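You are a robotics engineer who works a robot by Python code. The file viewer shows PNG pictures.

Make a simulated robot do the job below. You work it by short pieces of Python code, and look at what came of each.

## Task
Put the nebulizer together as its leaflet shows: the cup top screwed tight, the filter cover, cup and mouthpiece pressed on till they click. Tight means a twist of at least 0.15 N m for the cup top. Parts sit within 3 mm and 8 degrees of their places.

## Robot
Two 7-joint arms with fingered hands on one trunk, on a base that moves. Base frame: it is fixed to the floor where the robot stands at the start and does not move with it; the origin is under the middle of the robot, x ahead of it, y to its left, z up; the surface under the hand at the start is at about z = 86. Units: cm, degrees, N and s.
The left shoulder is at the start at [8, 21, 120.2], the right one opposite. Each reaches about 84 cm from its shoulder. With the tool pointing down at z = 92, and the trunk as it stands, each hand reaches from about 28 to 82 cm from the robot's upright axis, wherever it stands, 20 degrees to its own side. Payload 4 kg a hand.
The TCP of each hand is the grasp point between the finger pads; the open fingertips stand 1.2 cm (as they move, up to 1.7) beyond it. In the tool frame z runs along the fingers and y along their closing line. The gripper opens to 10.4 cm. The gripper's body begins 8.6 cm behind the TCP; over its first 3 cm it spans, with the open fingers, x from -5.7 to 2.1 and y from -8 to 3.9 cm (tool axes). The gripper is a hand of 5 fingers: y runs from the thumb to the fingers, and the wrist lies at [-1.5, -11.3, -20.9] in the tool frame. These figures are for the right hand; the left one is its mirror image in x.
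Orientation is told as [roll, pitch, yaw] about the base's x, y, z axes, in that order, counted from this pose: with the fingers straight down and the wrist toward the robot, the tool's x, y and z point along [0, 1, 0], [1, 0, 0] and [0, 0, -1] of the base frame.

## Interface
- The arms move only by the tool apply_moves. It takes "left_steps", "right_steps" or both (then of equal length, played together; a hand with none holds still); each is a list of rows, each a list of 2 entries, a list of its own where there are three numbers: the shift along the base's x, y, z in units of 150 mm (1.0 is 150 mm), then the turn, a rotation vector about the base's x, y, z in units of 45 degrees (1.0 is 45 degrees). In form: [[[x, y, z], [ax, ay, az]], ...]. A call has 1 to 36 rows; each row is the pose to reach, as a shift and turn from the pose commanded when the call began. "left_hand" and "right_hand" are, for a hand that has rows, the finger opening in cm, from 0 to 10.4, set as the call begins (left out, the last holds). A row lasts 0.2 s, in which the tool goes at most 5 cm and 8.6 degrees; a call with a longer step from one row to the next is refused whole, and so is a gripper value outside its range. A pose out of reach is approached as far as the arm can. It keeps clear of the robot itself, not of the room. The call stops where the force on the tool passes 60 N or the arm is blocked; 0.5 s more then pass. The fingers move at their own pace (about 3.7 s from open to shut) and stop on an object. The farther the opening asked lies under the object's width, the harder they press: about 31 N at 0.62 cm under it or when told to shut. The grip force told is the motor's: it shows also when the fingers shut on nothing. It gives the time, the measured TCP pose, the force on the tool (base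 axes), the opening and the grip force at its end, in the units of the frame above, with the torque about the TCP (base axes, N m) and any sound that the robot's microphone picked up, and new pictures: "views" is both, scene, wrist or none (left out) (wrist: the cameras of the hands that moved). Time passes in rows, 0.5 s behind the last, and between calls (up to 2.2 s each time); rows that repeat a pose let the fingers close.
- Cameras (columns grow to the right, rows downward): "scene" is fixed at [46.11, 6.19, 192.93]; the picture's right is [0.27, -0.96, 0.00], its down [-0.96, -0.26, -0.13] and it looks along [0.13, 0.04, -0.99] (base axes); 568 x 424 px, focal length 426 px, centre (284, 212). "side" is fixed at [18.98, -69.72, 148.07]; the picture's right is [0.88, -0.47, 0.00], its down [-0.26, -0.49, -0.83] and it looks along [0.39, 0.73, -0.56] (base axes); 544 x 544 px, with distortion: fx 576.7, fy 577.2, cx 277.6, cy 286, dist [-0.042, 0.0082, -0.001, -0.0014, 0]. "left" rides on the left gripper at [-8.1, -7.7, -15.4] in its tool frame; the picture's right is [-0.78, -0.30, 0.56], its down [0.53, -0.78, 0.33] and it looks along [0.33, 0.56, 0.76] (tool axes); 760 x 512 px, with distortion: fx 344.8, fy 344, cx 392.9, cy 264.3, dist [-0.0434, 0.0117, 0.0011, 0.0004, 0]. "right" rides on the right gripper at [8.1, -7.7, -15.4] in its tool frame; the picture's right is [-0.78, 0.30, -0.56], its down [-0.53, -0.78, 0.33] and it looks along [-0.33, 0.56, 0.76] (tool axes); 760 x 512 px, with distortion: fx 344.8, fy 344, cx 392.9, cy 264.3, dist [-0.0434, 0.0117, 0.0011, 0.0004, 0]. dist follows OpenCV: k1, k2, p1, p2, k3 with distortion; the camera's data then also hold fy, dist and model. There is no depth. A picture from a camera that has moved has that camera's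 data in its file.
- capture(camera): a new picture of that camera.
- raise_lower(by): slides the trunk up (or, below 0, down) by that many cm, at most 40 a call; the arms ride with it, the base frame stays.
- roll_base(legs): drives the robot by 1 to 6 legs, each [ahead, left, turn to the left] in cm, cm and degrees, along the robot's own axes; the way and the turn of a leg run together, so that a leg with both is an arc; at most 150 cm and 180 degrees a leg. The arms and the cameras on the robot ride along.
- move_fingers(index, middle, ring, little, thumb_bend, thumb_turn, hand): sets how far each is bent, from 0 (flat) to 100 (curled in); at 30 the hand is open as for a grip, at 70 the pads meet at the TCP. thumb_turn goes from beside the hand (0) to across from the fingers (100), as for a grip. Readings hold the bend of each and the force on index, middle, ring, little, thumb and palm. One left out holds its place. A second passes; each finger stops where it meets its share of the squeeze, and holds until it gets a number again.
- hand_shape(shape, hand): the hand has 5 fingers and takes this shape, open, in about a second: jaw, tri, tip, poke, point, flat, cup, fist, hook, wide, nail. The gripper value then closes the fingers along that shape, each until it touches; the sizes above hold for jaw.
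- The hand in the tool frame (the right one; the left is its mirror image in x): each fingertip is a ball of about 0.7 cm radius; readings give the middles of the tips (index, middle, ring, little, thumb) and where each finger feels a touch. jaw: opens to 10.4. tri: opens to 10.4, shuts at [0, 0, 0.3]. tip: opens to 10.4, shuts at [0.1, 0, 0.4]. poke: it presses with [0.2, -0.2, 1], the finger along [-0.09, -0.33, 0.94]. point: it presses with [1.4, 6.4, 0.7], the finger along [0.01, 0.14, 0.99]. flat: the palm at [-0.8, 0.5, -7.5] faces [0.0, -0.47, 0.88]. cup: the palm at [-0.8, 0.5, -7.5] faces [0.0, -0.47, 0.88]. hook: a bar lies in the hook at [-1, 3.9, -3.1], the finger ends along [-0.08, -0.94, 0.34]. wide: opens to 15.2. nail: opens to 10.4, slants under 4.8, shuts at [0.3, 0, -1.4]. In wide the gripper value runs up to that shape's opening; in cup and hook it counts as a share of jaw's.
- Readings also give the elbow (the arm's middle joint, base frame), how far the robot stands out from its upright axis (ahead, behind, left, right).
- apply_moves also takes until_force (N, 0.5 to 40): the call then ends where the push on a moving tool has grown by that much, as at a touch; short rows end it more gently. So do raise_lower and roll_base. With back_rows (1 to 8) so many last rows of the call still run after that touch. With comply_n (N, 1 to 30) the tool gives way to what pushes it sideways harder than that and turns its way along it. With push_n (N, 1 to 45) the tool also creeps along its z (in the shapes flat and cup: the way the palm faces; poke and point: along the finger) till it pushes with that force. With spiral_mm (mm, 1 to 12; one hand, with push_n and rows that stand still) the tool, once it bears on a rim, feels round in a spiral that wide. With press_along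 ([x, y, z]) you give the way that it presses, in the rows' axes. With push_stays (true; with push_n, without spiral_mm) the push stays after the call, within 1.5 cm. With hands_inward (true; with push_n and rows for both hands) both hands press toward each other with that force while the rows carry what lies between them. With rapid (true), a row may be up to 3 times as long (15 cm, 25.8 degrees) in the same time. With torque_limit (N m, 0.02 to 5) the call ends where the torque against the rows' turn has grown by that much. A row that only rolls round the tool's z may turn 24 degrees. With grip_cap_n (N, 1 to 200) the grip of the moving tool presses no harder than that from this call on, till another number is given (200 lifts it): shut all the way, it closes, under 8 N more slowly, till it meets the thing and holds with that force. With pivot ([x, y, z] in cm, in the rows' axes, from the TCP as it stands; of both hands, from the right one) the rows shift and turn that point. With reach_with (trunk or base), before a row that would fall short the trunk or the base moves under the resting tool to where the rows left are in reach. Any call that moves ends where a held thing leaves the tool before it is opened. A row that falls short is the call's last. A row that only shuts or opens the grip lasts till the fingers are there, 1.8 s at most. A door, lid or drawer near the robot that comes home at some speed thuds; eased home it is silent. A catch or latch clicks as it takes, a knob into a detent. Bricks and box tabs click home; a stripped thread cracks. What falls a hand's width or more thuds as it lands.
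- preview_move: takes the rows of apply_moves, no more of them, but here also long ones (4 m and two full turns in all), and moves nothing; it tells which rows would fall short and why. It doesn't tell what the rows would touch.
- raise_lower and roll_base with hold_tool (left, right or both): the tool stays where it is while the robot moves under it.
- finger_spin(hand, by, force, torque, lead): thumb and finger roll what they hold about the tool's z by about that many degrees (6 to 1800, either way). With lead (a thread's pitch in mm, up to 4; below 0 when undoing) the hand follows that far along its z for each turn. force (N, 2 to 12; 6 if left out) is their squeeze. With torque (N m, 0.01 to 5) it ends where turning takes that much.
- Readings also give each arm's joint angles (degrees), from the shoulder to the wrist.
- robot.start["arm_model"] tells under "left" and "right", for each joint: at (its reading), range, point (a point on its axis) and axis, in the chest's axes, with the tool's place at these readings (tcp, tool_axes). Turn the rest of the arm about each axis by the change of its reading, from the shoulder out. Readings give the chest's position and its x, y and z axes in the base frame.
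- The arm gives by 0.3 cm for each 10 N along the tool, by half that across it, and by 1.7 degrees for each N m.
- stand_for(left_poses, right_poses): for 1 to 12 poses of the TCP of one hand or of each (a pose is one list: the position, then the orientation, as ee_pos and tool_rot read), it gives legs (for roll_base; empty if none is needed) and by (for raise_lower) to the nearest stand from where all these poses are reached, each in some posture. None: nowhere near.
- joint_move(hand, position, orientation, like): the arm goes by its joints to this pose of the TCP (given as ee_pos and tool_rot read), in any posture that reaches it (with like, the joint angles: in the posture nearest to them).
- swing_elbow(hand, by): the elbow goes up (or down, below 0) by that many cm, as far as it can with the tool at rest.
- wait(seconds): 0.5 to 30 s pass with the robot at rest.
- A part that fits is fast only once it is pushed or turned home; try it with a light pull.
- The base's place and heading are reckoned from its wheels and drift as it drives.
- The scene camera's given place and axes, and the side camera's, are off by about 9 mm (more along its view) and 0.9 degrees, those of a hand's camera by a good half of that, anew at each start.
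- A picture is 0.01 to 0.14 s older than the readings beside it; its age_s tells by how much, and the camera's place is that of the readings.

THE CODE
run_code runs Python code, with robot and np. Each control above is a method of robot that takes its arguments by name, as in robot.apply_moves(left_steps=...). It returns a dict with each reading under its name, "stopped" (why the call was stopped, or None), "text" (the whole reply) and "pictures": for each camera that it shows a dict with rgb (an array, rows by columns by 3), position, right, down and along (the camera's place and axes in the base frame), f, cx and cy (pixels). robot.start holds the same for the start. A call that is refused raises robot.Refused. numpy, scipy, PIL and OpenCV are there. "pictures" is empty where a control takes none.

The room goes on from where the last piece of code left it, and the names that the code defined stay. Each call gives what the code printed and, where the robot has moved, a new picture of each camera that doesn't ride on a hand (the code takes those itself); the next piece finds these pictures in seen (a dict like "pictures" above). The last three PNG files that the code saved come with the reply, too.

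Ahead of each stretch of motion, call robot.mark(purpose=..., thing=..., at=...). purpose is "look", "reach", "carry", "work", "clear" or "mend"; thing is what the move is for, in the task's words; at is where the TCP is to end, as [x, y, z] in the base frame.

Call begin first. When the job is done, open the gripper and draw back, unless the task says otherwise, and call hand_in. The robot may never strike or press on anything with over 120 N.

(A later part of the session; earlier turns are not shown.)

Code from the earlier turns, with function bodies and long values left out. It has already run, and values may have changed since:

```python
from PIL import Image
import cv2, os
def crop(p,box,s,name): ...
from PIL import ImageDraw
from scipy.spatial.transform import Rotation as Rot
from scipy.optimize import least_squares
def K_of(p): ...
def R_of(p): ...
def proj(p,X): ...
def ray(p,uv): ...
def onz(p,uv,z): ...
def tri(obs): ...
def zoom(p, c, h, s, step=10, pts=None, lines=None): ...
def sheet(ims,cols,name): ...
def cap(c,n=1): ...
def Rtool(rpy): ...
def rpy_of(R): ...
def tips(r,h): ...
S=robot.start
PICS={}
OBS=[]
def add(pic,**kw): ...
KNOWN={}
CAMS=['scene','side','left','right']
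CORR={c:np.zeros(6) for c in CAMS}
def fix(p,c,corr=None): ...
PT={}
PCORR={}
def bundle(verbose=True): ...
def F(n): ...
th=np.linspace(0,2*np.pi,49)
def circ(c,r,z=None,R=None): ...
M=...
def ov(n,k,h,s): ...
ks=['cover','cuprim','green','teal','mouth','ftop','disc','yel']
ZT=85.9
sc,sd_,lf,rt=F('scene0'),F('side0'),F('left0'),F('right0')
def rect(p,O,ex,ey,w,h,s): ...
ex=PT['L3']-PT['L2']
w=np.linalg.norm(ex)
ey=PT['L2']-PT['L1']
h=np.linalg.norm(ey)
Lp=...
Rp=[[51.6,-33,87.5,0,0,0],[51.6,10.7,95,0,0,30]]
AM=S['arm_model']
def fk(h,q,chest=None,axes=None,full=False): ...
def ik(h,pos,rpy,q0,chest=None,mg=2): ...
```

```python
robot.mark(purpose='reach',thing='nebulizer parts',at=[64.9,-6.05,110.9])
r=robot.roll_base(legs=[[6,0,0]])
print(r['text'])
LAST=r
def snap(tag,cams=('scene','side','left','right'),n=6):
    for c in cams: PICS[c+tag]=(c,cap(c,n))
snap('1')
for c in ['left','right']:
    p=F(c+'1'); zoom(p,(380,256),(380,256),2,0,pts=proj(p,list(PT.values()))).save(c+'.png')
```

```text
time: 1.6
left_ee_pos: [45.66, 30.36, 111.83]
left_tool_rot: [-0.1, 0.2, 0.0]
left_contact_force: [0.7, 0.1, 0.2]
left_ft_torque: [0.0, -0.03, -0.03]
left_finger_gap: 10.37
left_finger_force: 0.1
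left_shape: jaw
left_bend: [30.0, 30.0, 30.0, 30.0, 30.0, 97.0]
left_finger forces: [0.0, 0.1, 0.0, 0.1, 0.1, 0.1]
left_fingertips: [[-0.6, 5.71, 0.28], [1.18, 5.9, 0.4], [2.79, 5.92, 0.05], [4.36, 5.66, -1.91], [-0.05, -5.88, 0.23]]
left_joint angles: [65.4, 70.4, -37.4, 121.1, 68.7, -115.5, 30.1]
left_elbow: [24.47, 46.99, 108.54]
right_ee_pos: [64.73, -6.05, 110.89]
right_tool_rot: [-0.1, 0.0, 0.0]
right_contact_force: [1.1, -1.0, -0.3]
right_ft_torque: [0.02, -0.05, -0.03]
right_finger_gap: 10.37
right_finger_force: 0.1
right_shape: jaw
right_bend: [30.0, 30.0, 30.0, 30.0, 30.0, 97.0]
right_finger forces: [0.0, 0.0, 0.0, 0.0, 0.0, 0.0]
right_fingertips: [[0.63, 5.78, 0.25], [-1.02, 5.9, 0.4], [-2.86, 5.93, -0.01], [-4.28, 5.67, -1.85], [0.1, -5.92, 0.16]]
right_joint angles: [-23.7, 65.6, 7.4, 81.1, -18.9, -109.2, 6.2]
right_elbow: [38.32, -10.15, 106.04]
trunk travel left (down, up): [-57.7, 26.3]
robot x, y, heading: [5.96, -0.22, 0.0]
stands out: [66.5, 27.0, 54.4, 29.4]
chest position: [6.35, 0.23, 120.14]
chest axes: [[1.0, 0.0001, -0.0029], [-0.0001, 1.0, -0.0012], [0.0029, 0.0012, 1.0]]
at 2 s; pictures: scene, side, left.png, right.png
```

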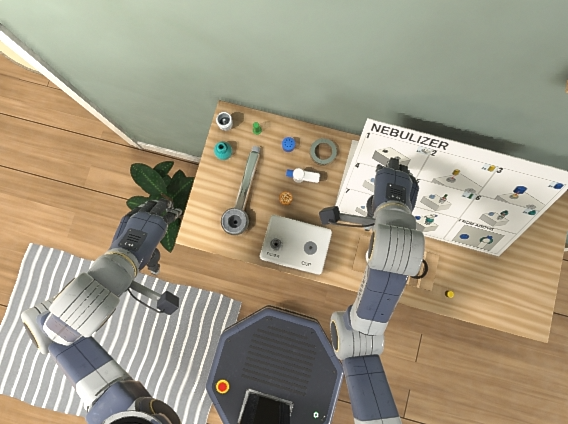

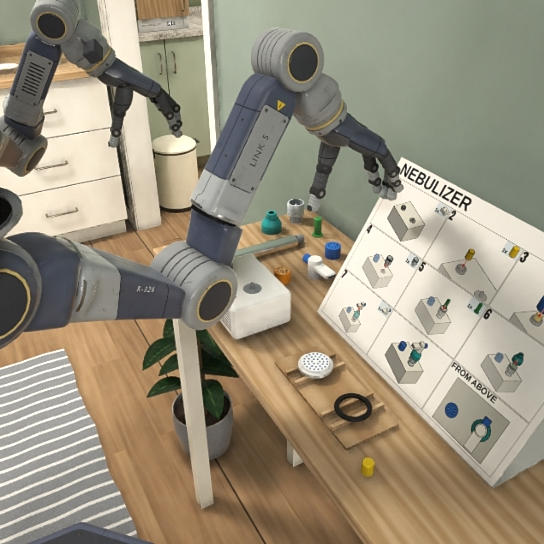

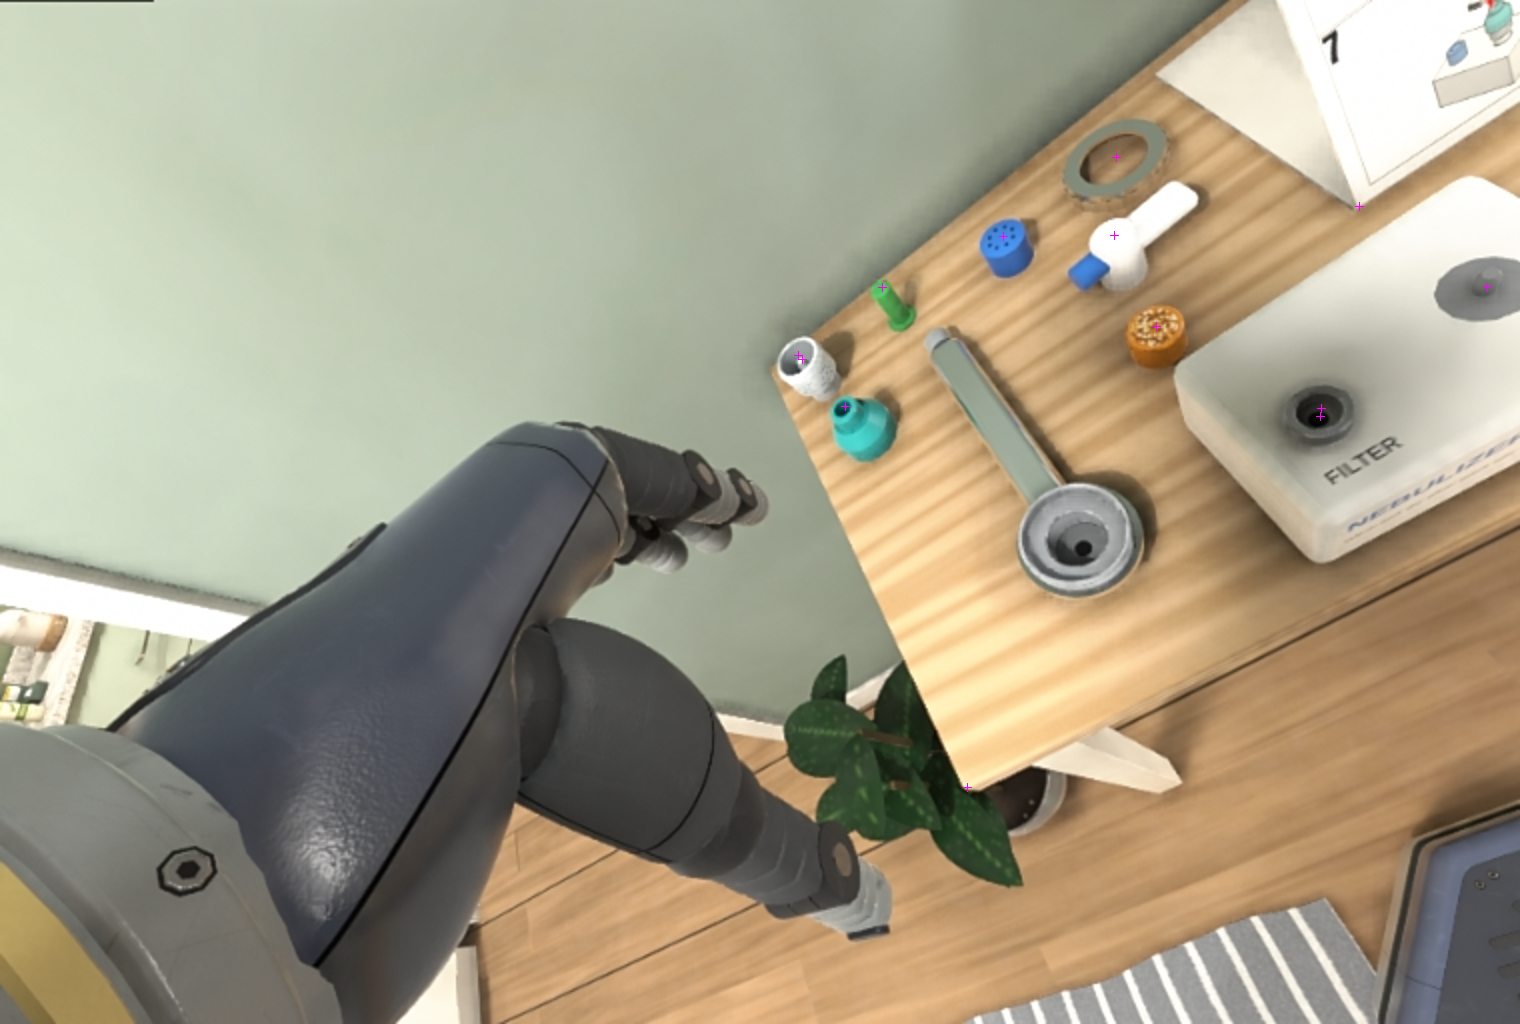

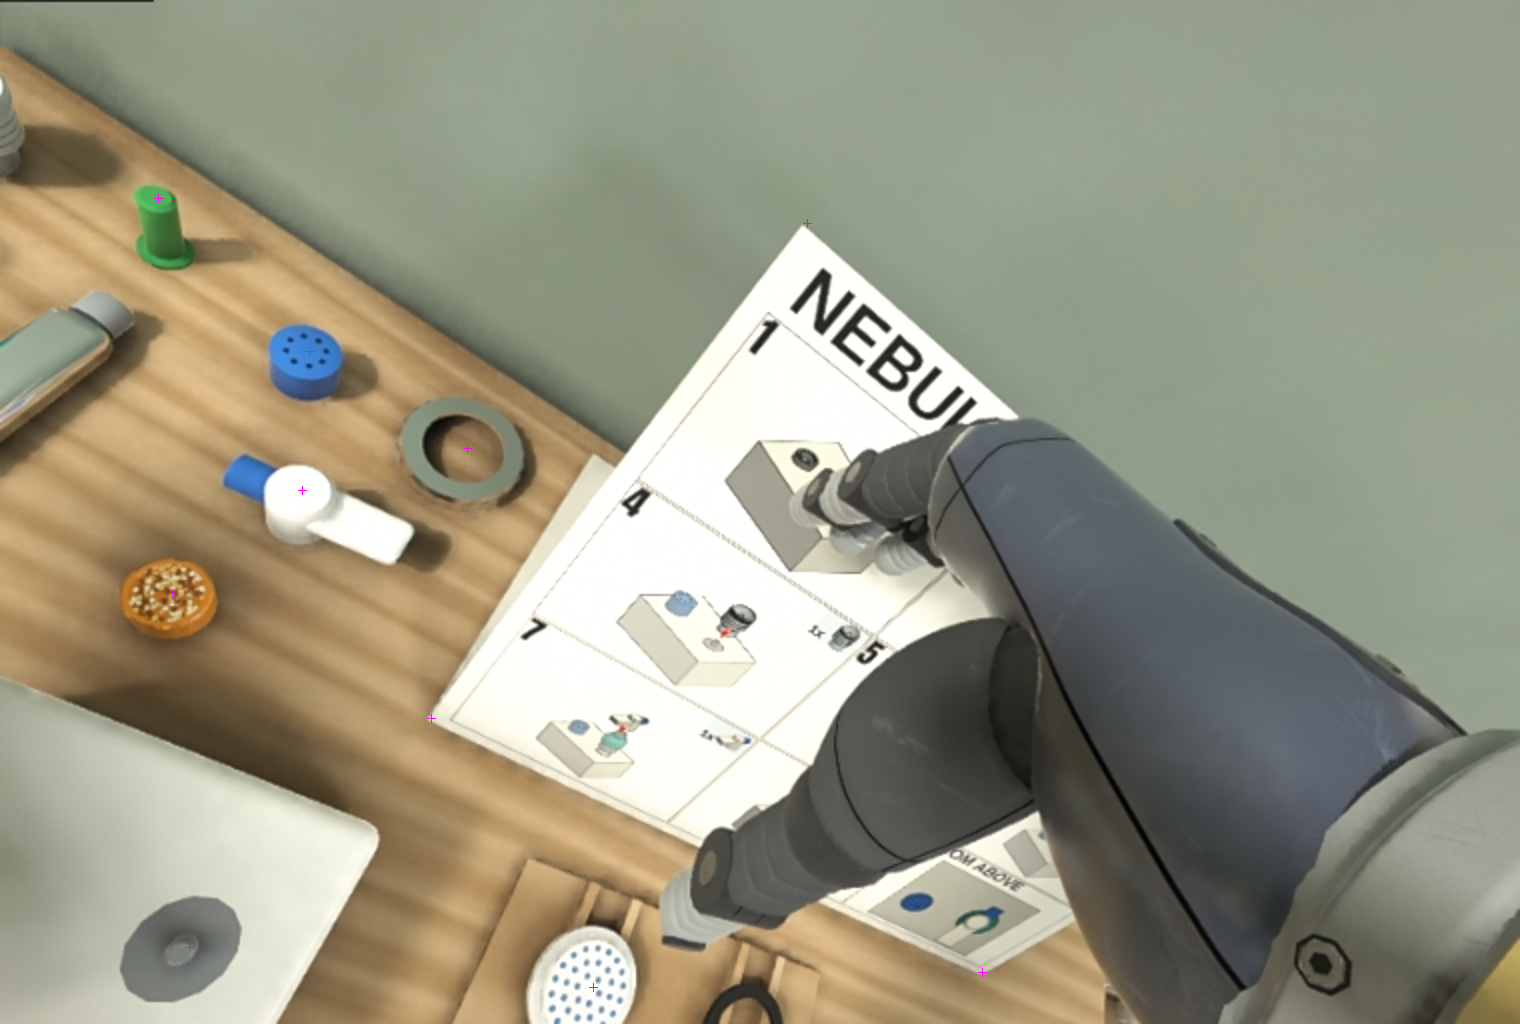

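```python
def marks(n,ks,h=20,s=7,cols=4,name='a.png'):
    p=F(n); ims=[]
    for k in ks:
        q=proj(p,PT[k])[0]
        im=zoom(p,q,h,s,5); ImageDraw.Draw(im).text((30,im.height-14),k,fill=(255,255,0)); ims.append(im)
    sheet(ims,cols,name)
marks('left1',['ftop','disc','cover','cuprim','green','teal','orange','ring','L2'],25,8,3,'a.png')
marks('right1',['disc','cover','green','mouth','orange','ring','L1','L2','L3'],33,6,3,'b.png')
```

```text
at 2 s; pictures: a.png, b.png
```

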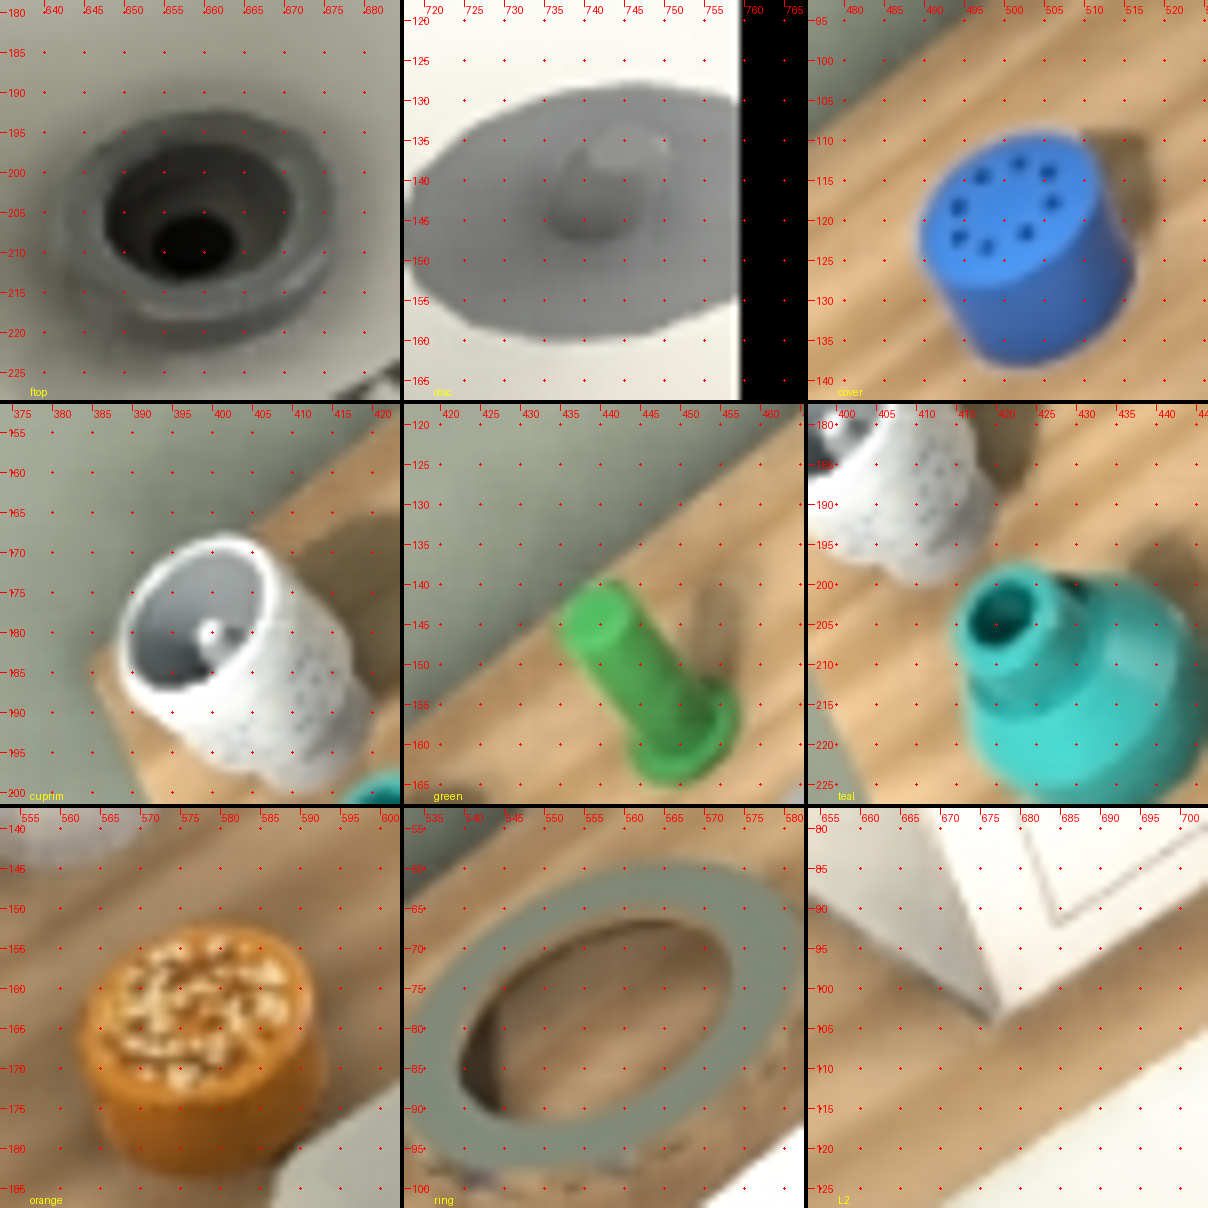

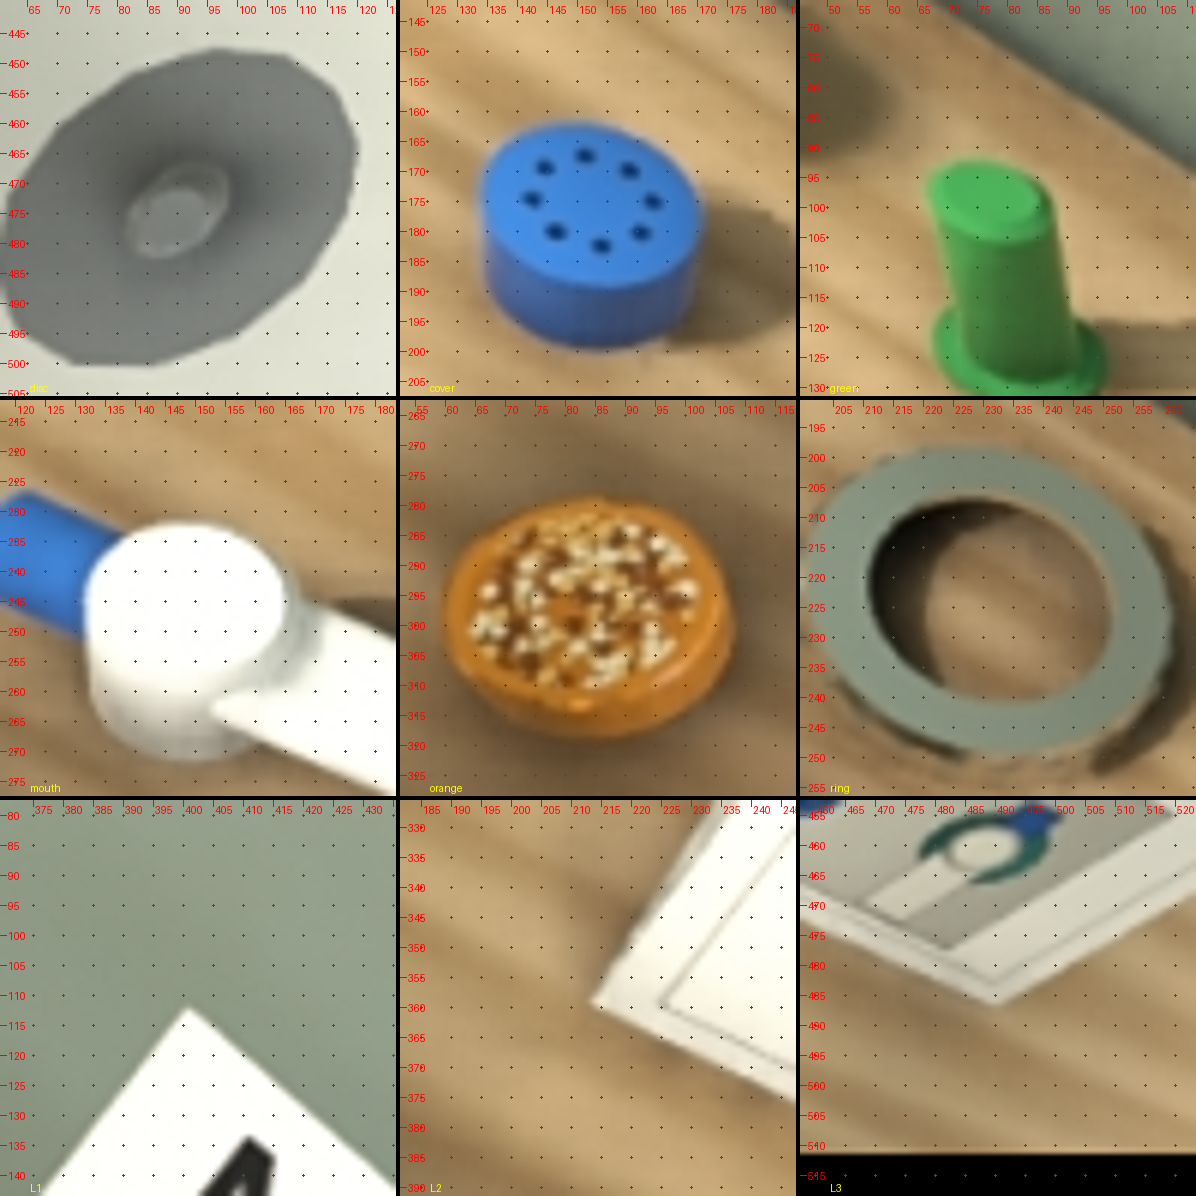

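```python
add('left1',fh=(658.6,209.3),ftop=(659.2,205.2),cover=(500.1,118.1),cuprim=(397.9,178.2),noz=(399.7,180.1),green=(439.4,143.7),teal=(420.6,203.9),orange=(577.1,163.0),ring=(556.8,78.7),L2=(677.8,103.6))
add('right1',disc=(90.2,474.1),cover=(152.5,174.9),green=(76.3,98.1),mouth=(148.4,244.9,.6),orange=(82.8,296.4),ring=(230.9,223.6),L1=(400.9,111.7),L2=(213,359),L3=(489.9,486.8))
add('scene0',disc=(309.9,247.1))
KNOWN['rth0']=(KNOWN['rth0'][0],0.25); KNOWN['lth0']=(KNOWN['lth0'][0],0.25)
def shifted(p,d):
    q=dict(p); Rz=Rot.from_euler('z',d[2],degrees=True).as_matrix()
    q['position']=Rz@p['position']+[d[0],d[1],0]
    for k in('right','down','along'): q[k]=Rz@p[k]
    return q
DRIFT=np.zeros(3)
def F(n):
    c,p=PICS[n]
    if n in('left0','right0'): p=shifted(p,DRIFT)
    return fix(p,c,CORR[c]+PCORR.get(n,0))
def bundle(verbose=True):
    global DRIFT
    names=sorted({o[1] for o in OBS if sum(1 for q in OBS if q[1]==o[1])>1 or o[1] in KNOWN})
    hp=[n for n in PICS if PICS[n][0] in('left','right') and any(o[0]==n for o in OBS)]
    X0=[KNOWN[n][0] if n in KNOWN else tri([(F(o[0]),o[2]) for o in OBS if o[1]==n])[0] for n in names]
    x0=np.concatenate([np.concatenate([CORR[c] for c in CAMS]),np.zeros(6*len(hp)),np.ravel(X0),DRIFT])
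    byp={}
    for o in OBS:
        if o[1] in names: byp.setdefault(o[0],[]).append(o)
    def res(x,show=False):
        k={c:x[6*i:6*i+6] for i,c in enumerate(CAMS)}; kp={n:x[24+6*i:30+6*i] for i,n in enumerate(hp)}
        X=dict(zip(names,x[24+6*len(hp):-3].reshape(-1,3))); r=[x[-3:]/[.3,.3,.3]]
        for c in CAMS:
            s=np.array([.5,.5,.8,.55,.55,.55])*(1 if c in('scene','side') else .55); r.append(k[c]/s)
        for n in hp: r.append(kp[n]/np.array([.04,.04,.04,.08,.08,.08]))
        for pn,os_ in byp.items():
            c,p=PICS[pn]
            if pn in('left0','right0'): p=shifted(p,x[-3:])
            q=fix(p,c,k[c]+kp.get(pn,0))
            e=proj(q,[X[o[1]] for o in os_])-np.array([o[2] for o in os_])
            r.append((e/np.array([o[3] for o in os_])[:,None]).ravel())
            if show:
                bad=[(o[1],np.round(ee,1).tolist()) for o,ee in zip(os_,e) if np.abs(ee).max()>0.9]
                print(pn,'rms %.2f'%np.sqrt((e**2).mean()),bad,np.round(kp.get(pn,0),2))
        for n in names:
            if n in KNOWN: r.append((X[n]-KNOWN[n][0])/KNOWN[n][1])
        return np.concatenate(r)
    s=least_squares(res,x0,loss='soft_l1',f_scale=2)
    cov=np.linalg.inv(s.jac.T@s.jac); sd=np.sqrt(np.diag(cov))
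    for i,c in enumerate(CAMS): CORR[c]=s.x[6*i:6*i+6]
    for i,n in enumerate(hp): PCORR[n]=s.x[24+6*i:30+6*i]
    o=24+6*len(hp); DRIFT=s.x[-3:]
    for i,n in enumerate(names): PT[n]=s.x[o+3*i:o+3*i+3]
    if verbose:
        res(s.x,True); print('drift',DRIFT)
        for i,c in enumerate(CAMS): print(c,np.round(CORR[c],2),np.round(sd[6*i:6*i+6],2))
        for i,n in enumerate(names): print(n,np.round(PT[n],2),np.round(sd[o+3*i:o+3*i+3],2))
bundle()
from scipy.ndimage import gaussian_filter1d
def pose(h): return np.array(LAST[h+'_ee_pos'],float),np.array(LAST[h+'_tool_rot'],float)
def path(h,wps,v=3.5,w=7.0,n=None,blend=2.0,start=None):
    # wps: [x,y,z,roll,pitch,yaw]; rounded corners, eased ends; rows relative to the present pose
    p0,o0=pose(h) if start is None else start
    W=np.vstack([np.r_[p0,o0]]+[np.array(q,float) for q in wps])
    L=[max(np.linalg.norm(b[:3]-a[:3]),np.linalg.norm(b[3:]-a[3:])*v/w,1e-6) for a,b in zip(W[:-1],W[1:])]
    s=np.r_[0,np.cumsum(L)]; ss=np.linspace(0,s[-1],600)
    D=np.stack([np.interp(ss,s,W[:,k]) for k in range(6)],1)
    if len(wps)>1 and blend>0:
        E=np.vstack([2*D[0]-D[:0:-1],D,2*D[-1]-D[-2::-1]])
        D=gaussian_filter1d(E,blend/(ss[1]),axis=0,truncate=3)[599:1199]
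    if n is None: n=max(1,int(np.ceil(s[-1]/v))+(2 if s[-1]>v else 0))
    wt=np.ones(n)
    if n>=5: wt[[0,-1]]=.35; wt[[1,-2]]=.75
    elif n>=3: wt[[0,-1]]=.6
    u=np.cumsum(wt)/wt.sum()*s[-1]
    Q=np.stack([np.interp(u,ss,D[:,k]) for k in range(6)],1); Q[-1]=W[-1]
    return [[((q[:3]-p0)/15).tolist(),(np.degrees(Rot.from_matrix(Rtool(q[3:])@Rtool(o0).T).as_rotvec())/45).tolist()] for q in Q]
def show(r,hs):
    for l in r['text'].split('\n'):
        if any(l.startswith(o+'_') for o in('left','right') if o not in hs): continue
        if l.startswith(('chest axes','stands out','robot x','trunk travel')): continue
        print(l)
    if r.get('stopped'): print('STOPPED',r['stopped'])
def mv(quiet=False,**kw):
    global LAST
    r=robot.apply_moves(**kw); LAST=r
    hs=[h for h in('left','right') if h+'_steps' in kw]
    if not quiet or r.get('stopped'): show(r,hs)
    return r
def still(n): return [[[0,0,0],[0,0,0]]]*n
y=PT['yel']
rows=path('right',[[53,-28,101,0,0,10],[y[0],y[1],92.5,0,0,10]])
print(len(rows)); print(robot.preview_move(right_steps=rows)['text'])
```

```text
scene0 rms 0.15 [] 0
side0 rms 0.21 [] 0
left0 rms 0.16 [] [-0.   -0.01 -0.01 -0.02  0.04  0.02]
right0 rms 0.16 [] [-0.01 -0.   -0.    0.01 -0.   -0.03]
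left1 rms 0.16 [] [ 0.01  0.    0.01  0.02 -0.04 -0.02]
right1 rms 0.14 [] [ 0.01 -0.01  0.   -0.02 -0.01  0.04]
drift [-0.11  0.14 -0.  ]
scene [-0.24  0.08  0.44 -0.27  0.49  0.31] [0.34 0.37 0.46 0.23 0.21 0.18]
side [-0.29  0.3   0.08  0.57 -0.14 -0.27] [0.32 0.34 0.53 0.2  0.19 0.23]
left [ 0.14 -0.14 -0.12  0.06  0.03 -0.07] [0.22 0.2  0.23 0.22 0.21 0.19]
right [ 0.11 -0.45 -0.08 -0.06 -0.18  0.11] [0.21 0.23 0.2  0.19 0.2  0.18]
L1 [ 79.04  -0.43 112.35] [0.3  0.23 0.25]
L2 [63.9  -0.52 86.2 ] [0.26 0.25 0.34]
L3 [ 63.91 -42.77  86.27] [0.3  0.37 0.36]
cover [77.18 15.01 88.19] [0.32 0.27 0.36]
cuprim [78.18 32.11 90.35] [0.34 0.33 0.37]
disc [52.86  2.88 92.81] [0.22 0.23 0.29]
fh [51.56 10.87 92.77] [0.22 0.23 0.29]
ftop [51.51 10.89 93.67] [0.22 0.23 0.29]
green [79.07 24.02 89.76] [0.34 0.3  0.36]
lth0 [ 33.71  30.43 111.58] [0.21 0.25 0.21]
mouth [69.94 10.41 89.59] [0.28 0.25 0.34]
noz [78.2  32.13 89.74] [0.35 0.34 0.37]
orange [63.58 11.89 87.97] [0.26 0.25 0.33]
plate [ 55.5  -13.61  88.29] [0.24 0.25 0.32]
ring [77.82  5.95 87.09] [0.33 0.26 0.38]
rth0 [ 52.87  -5.97 110.61] [0.21 0.23 0.21]
tc [45.19 35.29 86.39] [0.34 0.44 0.95]
teal [71.19 30.75 90.14] [0.33 0.32 0.39]
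yel [ 51.61 -32.88  87.74] [0.26 0.32 0.35]
13
every row is in reach
right fingertips at the last pose, as now bent (base frame): [[57.2, -31.4, 92.2], [57.6, -33.1, 92.1], [57.9, -34.8, 92.5], [58.0, -36.3, 94.4], [45.8, -34.1, 92.4]]
at 2 s; pictures: scene, side
```

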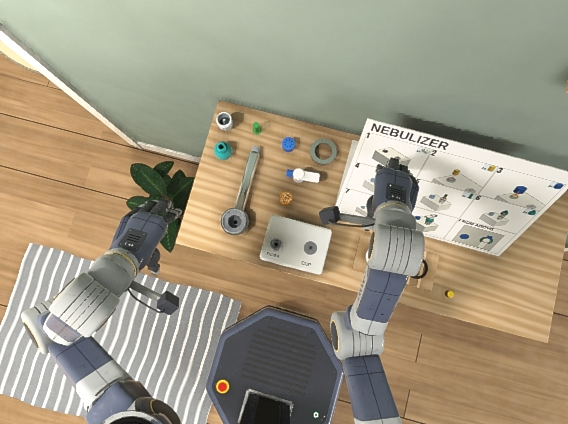

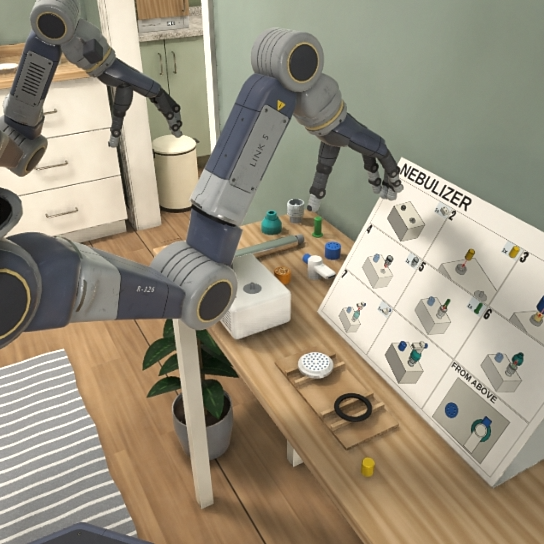

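```python
y=PT['yel']
robot.mark(purpose='reach',thing='filter',at=[y[0],y[1]+0.2,87.7])
LAST=robot.hand_shape(shape='tri',hand='right')
r=mv(right_steps=path('right',[[53,-28,101,0,0,0],[y[0],y[1]+0.2,91.5,0,0,0]]),right_hand=3.6)
snap('2',('scene','side','right'))
p=F('right2'); zoom(p,(380,256),(380,256),2,0,pts=proj(p,np.vstack([list(PT.values()),tips(LAST,'right')]))).save('a.png')
p=F('side2'); zoom(p,(360,410),90,6,10,pts=proj(p,tips(LAST,'right'))).save('b.png')
```

```text
time: 5.7
right_ee_pos: [51.78, -32.74, 91.42]
right_tool_rot: [-0.1, 0.0, 0.0]
right_contact_force: [1.3, 0.2, -0.4]
right_ft_torque: [0.0, -0.02, 0.01]
right_finger_gap: 3.53
right_finger_force: 0.1
right_shape: tri
right_bend: [56.0, 56.0, 95.0, 96.0, 56.0, 100.0]
right_finger forces: [0.0, 0.1, 0.0, 0.0, 0.0, 0.0]
right_fingertips: [[0.88, 2.52, 0.42], [-0.89, 2.45, 0.37], [-2.47, -0.65, -5.6], [-3.58, -0.83, -6.14], [0.05, -2.56, 0.34]]
right_joint angles: [-5.3, 23.8, 38.7, 111.6, 5.6, -99.2, -32.6]
right_elbow: [24.41, -18.56, 92.0]
right joints allow a turn about the tool's z of: [220.0, -190.0]
chest position: [6.16, 0.06, 120.18]
at 6 s; pictures: scene, side, a.png, b.png
```

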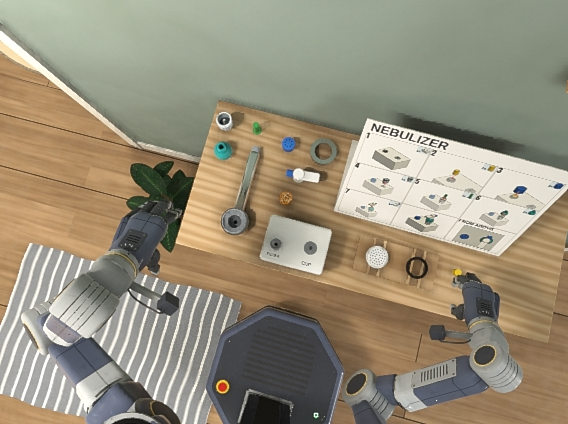

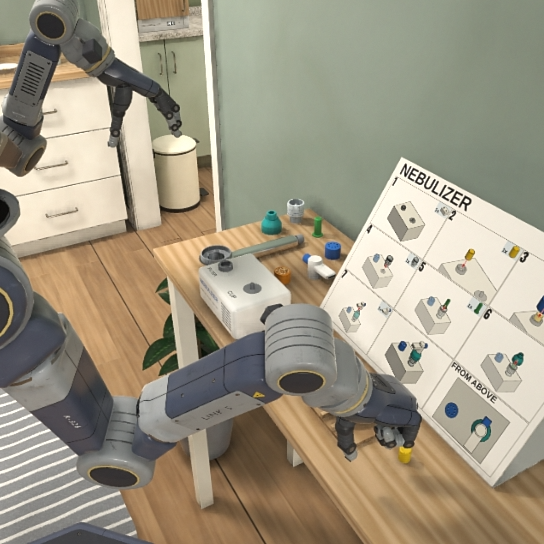

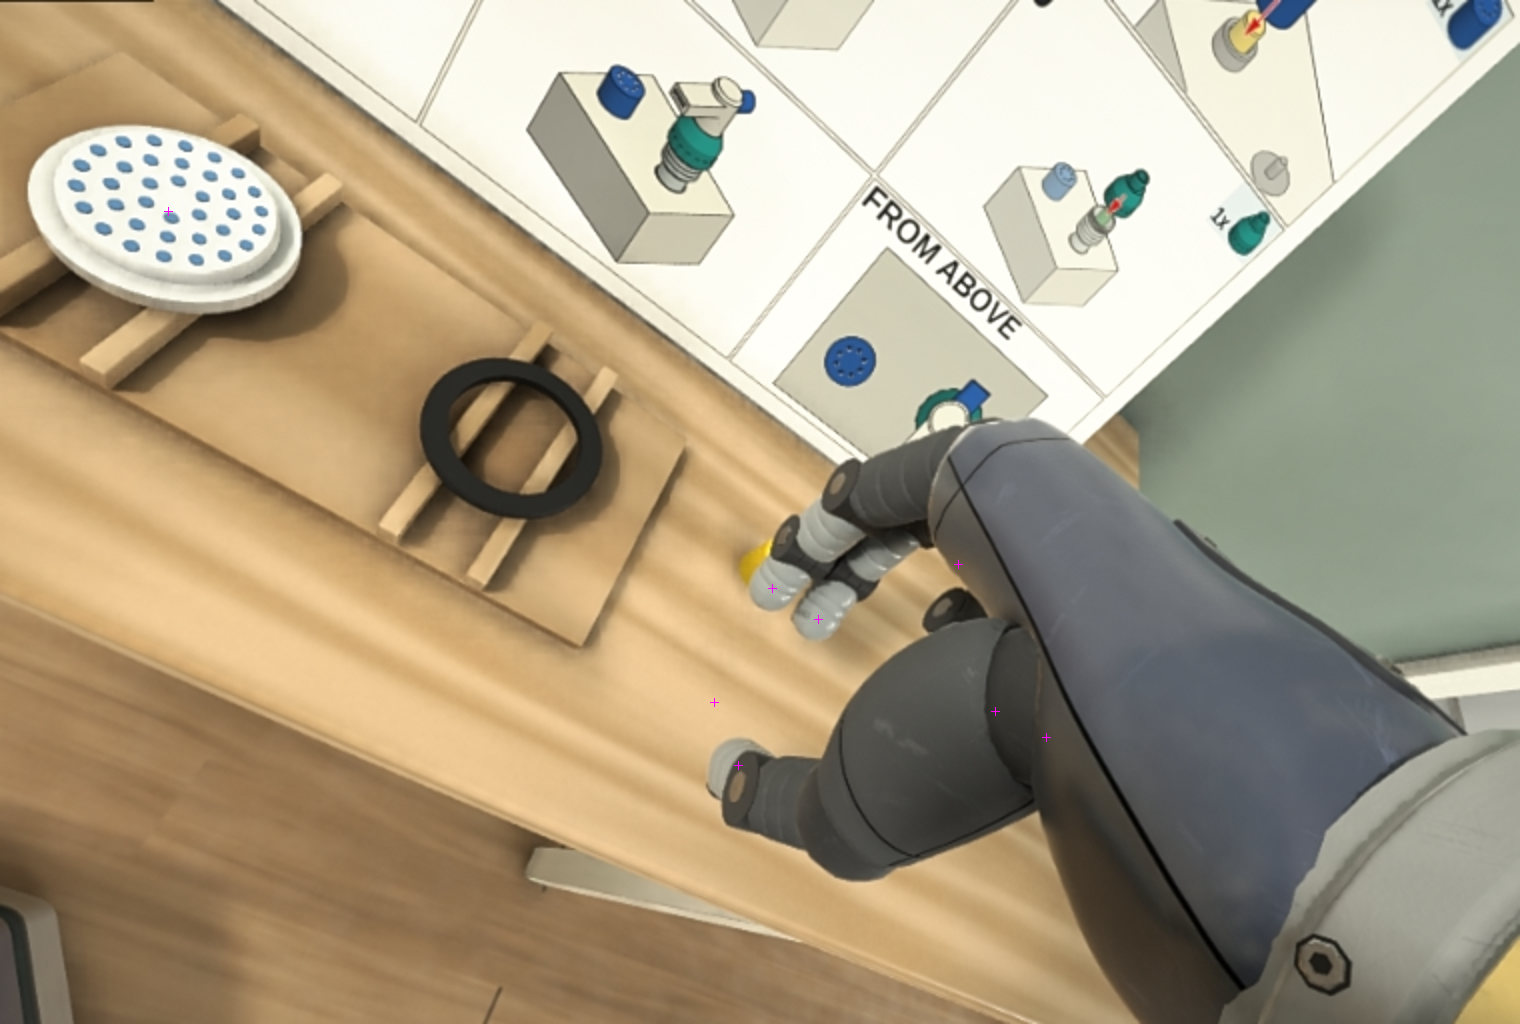

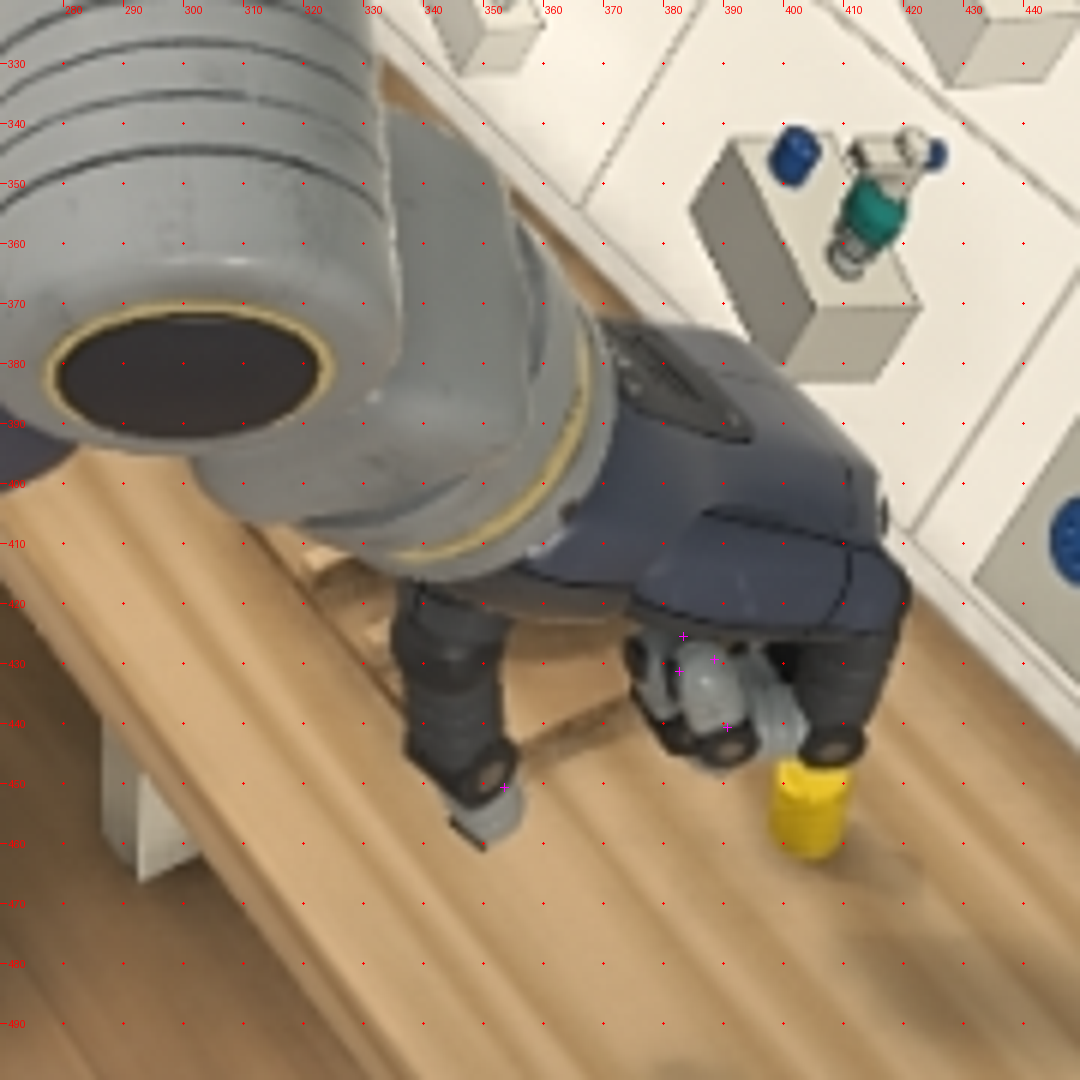

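```python
sheet([zoom(F('scene2'),(458,272),20,12,5),zoom(F('side2'),(404,454),20,12,5),zoom(F('right2'),(390,290),40,6,5),zoom(F('right2'),(84,102),60,4,10),zoom(F('right2'),(368,385),30,8,5),zoom(F('side2'),(350,454),20,12,5)],3,'a.png')
sheet([Image.fromarray(np.clip(np.abs(PICS[c+'2'][1]['rgb'].astype(int)-PICS[c+'0'][1]['rgb'])*3,0,255).astype(np.uint8)) for c in('scene','side')],2,'b.png')
print(tips(LAST,'right'),proj(F('right2'),tips(LAST,'right')))
```

```text
[[ 54.3  -31.86  91.  ]
 [ 54.23 -33.63  91.05]
 [ 51.13 -35.2   97.02]
 [ 50.95 -36.31  97.57]
 [ 49.22 -32.69  91.08]] [[385.6  293.62]
 [408.57 309.18]
 [497.01 355.01]
 [522.99 368.32]
 [368.63 382.22]]
at 6 s; pictures: a.png, b.png
```

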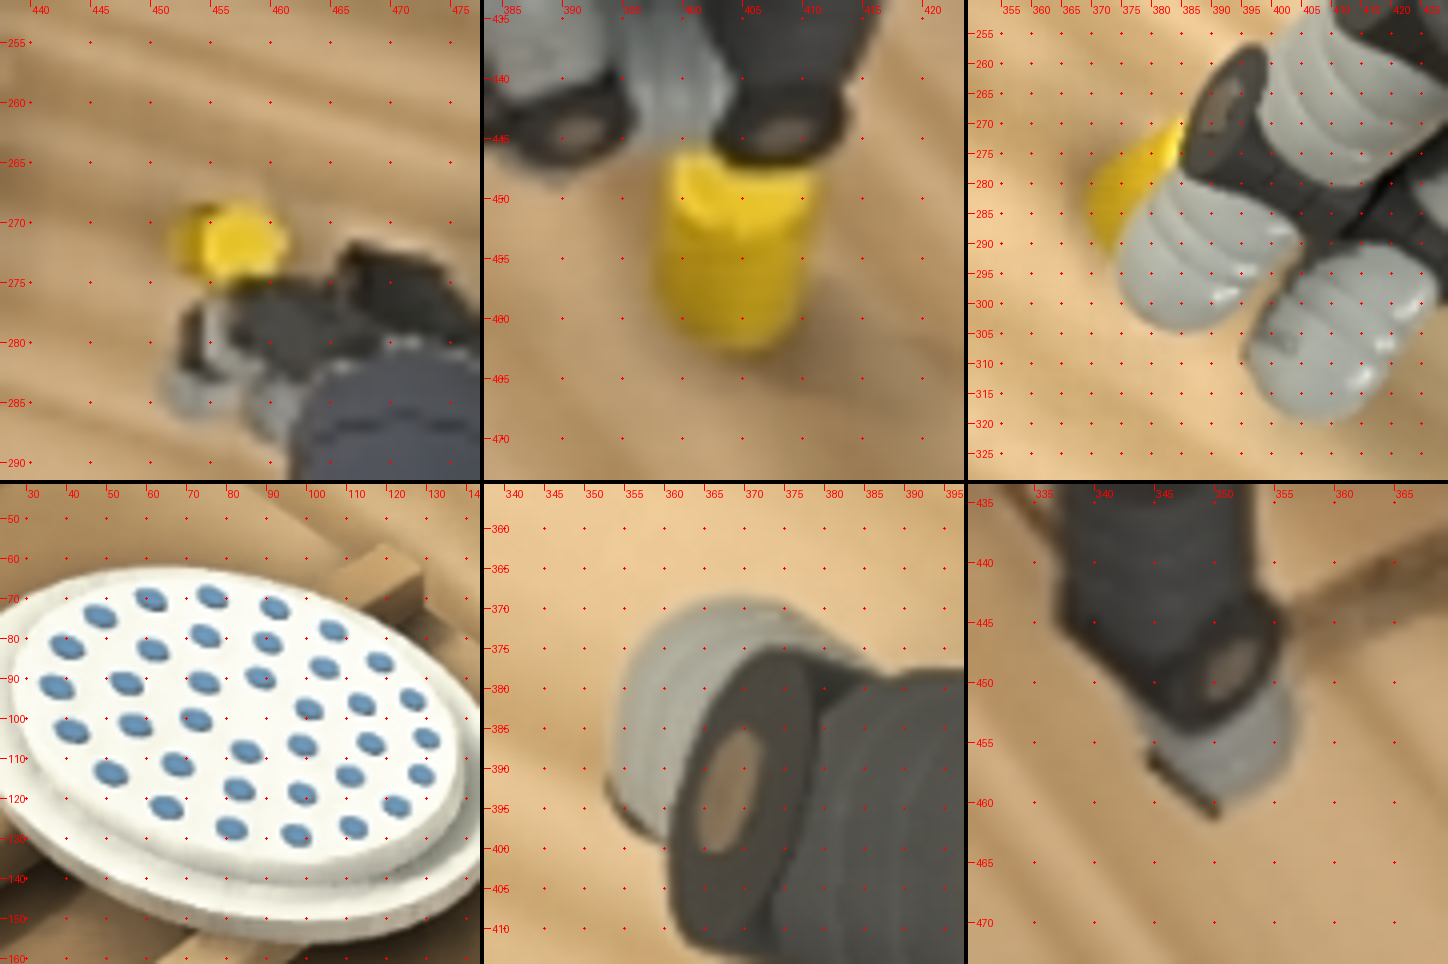

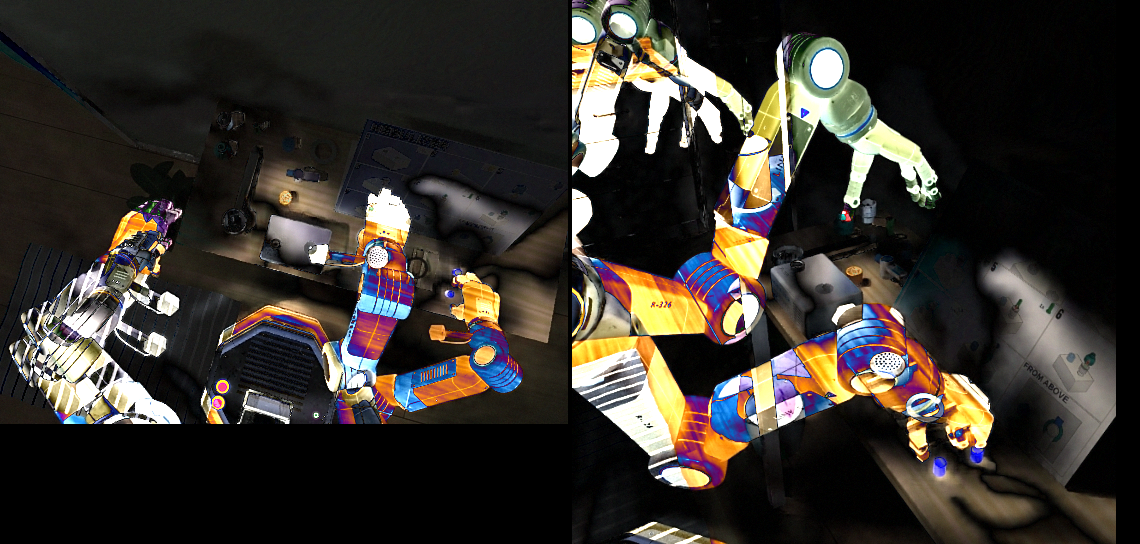

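```python
T=tips(LAST,'right')
KNOWN['ri2']=(T[0],0.07);KNOWN['rm2']=(T[1],0.07);KNOWN['rt2']=(T[4],0.07)
add('scene2',yel2=(457.8,271.7)); add('side2',yel2=(405.1,448.6,.6),rt2=(350.6,453.5,1.2))
add('right2',plate=(86.8,99.1),ri2=(385.8,293.5,1),rm2=(407.2,308,1),rt2=(368.5,383.3,1.5))
bundle()
p=F('right2'); zoom(p,(390,290),40,10,5,lines=[proj(p,circ(PT['yel2'],.8,z)) for z in(PT['yel2'][2],PT['yel2'][2]-2)]).save('a.png')
```

```text
scene0 rms 0.15 [] 0
side0 rms 0.16 [] 0
left0 rms 0.16 [] [-0.   -0.   -0.01 -0.01  0.04  0.01]
right0 rms 0.16 [] [-0.   -0.01  0.    0.01 -0.01 -0.03]
left1 rms 0.16 [] [ 0.01 -0.    0.01  0.01 -0.03 -0.  ]
right1 rms 0.15 [] [ 0.02 -0.02 -0.   -0.05 -0.03  0.04]
scene2 rms 0.08 [] 0
side2 rms 0.54 [('rt2', [1.1, -0.1])] 0
right2 rms 0.36 [] [-0.01  0.02 -0.    0.02  0.01  0.02]
drift [-0.05  0.1   0.01]
scene [-0.27  0.12  0.78 -0.32  0.4   0.52] [0.32 0.37 0.28 0.22 0.19 0.14]
side [-0.01  0.12  0.45  0.59 -0.05 -0.01] [0.28 0.3  0.23 0.2  0.18 0.16]
left [ 0.28 -0.25 -0.12  0.03  0.03  0.15] [0.18 0.17 0.16 0.21 0.2  0.16]
right [ 0.1  -0.39 -0.09 -0.27 -0.31  0.26] [0.09 0.09 0.14 0.17 0.19 0.16]
L1 [ 78.98  -0.39 112.49] [0.15 0.11 0.14]
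L2 [63.96 -0.59 86.45] [0.13 0.12 0.16]
L3 [ 64.14 -42.62  86.61] [0.13 0.14 0.18]
cover [77.12 14.9  88.44] [0.18 0.14 0.2 ]
cuprim [78.04 31.92 90.56] [0.22 0.19 0.24]
disc [52.96  2.76 92.99] [0.11 0.1  0.14]
fh [51.65 10.71 92.93] [0.12 0.11 0.16]
ftop [51.59 10.73 93.83] [0.13 0.12 0.16]
green [78.96 23.87 89.99] [0.2  0.17 0.22]
lth0 [ 33.76  30.4  111.53] [0.2  0.24 0.21]
mouth [69.93 10.3  89.82] [0.16 0.13 0.2 ]
noz [78.07 31.94 89.95] [0.22 0.2  0.24]
orange [63.61 11.75 88.18] [0.14 0.12 0.17]
plate [ 55.67 -13.64  88.55] [0.11 0.1  0.14]
ri2 [ 54.3  -31.88  91.01] [0.06 0.06 0.07]
ring [77.78  5.89 87.36] [0.19 0.13 0.22]
rm2 [ 54.25 -33.59  91.04] [0.06 0.06 0.06]
rt2 [ 49.18 -32.7   91.08] [0.06 0.06 0.07]
rth0 [ 52.94  -5.97 110.66] [0.19 0.23 0.19]
tc [45.23 34.97 86.57] [0.3  0.34 0.9 ]
teal [71.1  30.54 90.34] [0.23 0.18 0.27]
yel [ 51.86 -32.83  88.02] [0.13 0.13 0.19]
yel2 [ 57.45 -33.38  87.95] [0.14 0.13 0.2 ]
at 6 s; pictures: a.png
```

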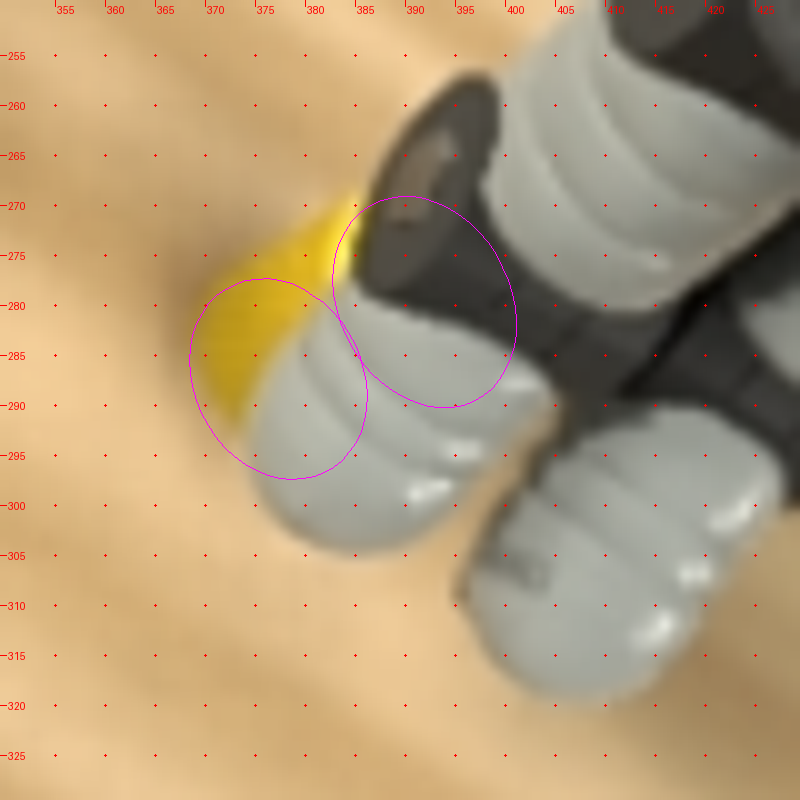

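```python
ZT=86.0
robot.mark(purpose='reach',thing='filter',at=[57.5,-33.3,87.8])
r=mv(right_steps=path('right',[[57.45,-33.3,91.2,0,0,0],[57.45,-33.3,87.8,0,0,0]],v=1.8,blend=0.7))
snap('3',('scene','side','right'))
def cyl(p,c,prof,R=None):
    R=np.eye(3) if R is None else R
    return [proj(p,circ(np.array(c)+R[:,2]*h,r,R=R)) for r,h in prof]
def look(tag,c,prof,cams,name='a.png',R=None,extra=None,hh=None):
    ims=[]
    for cm in cams:
        p=F(cm+tag); L=cyl(p,c,prof,R)
        if extra:
            for c2,pr2 in extra: L+=cyl(p,c2,pr2)
        h=(hh or 75) if cm in('left','right') else 30
        ims.append(zoom(p,np.mean(np.vstack(L),0),h,300//h,10,lines=L))
    sheet(ims,2,name)
look('3',[57.5,-33.3,86],[(.8,0),(.8,2)],['right','side','scene'])
```

```text
time: 8.4
right_ee_pos: [57.21, -33.43, 87.84]
right_tool_rot: [-0.1, 0.0, 0.0]
right_contact_force: [-0.4, 1.1, -0.1]
right_ft_torque: [0.01, -0.02, -0.01]
right_finger_gap: 3.53
right_finger_force: 0.0
right_shape: tri
right_bend: [56.0, 56.0, 95.0, 96.0, 56.0, 100.0]
right_finger forces: [0.0, 0.0, 0.0, 0.1, 0.0, 0.0]
right_fingertips: [[0.88, 2.52, 0.42], [-0.89, 2.45, 0.37], [-2.47, -0.65, -5.6], [-3.58, -0.83, -6.14], [0.05, -2.56, 0.34]]
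right_joint angles: [-4.3, 27.2, 36.5, 97.5, 3.6, -88.1, -32.8]
right_elbow: [26.26, -18.7, 92.78]
right joints allow a turn about the tool's z of: [200.0, -170.0]
chest position: [6.18, 0.06, 120.18]
at 8 s; pictures: scene, side, a.png
```

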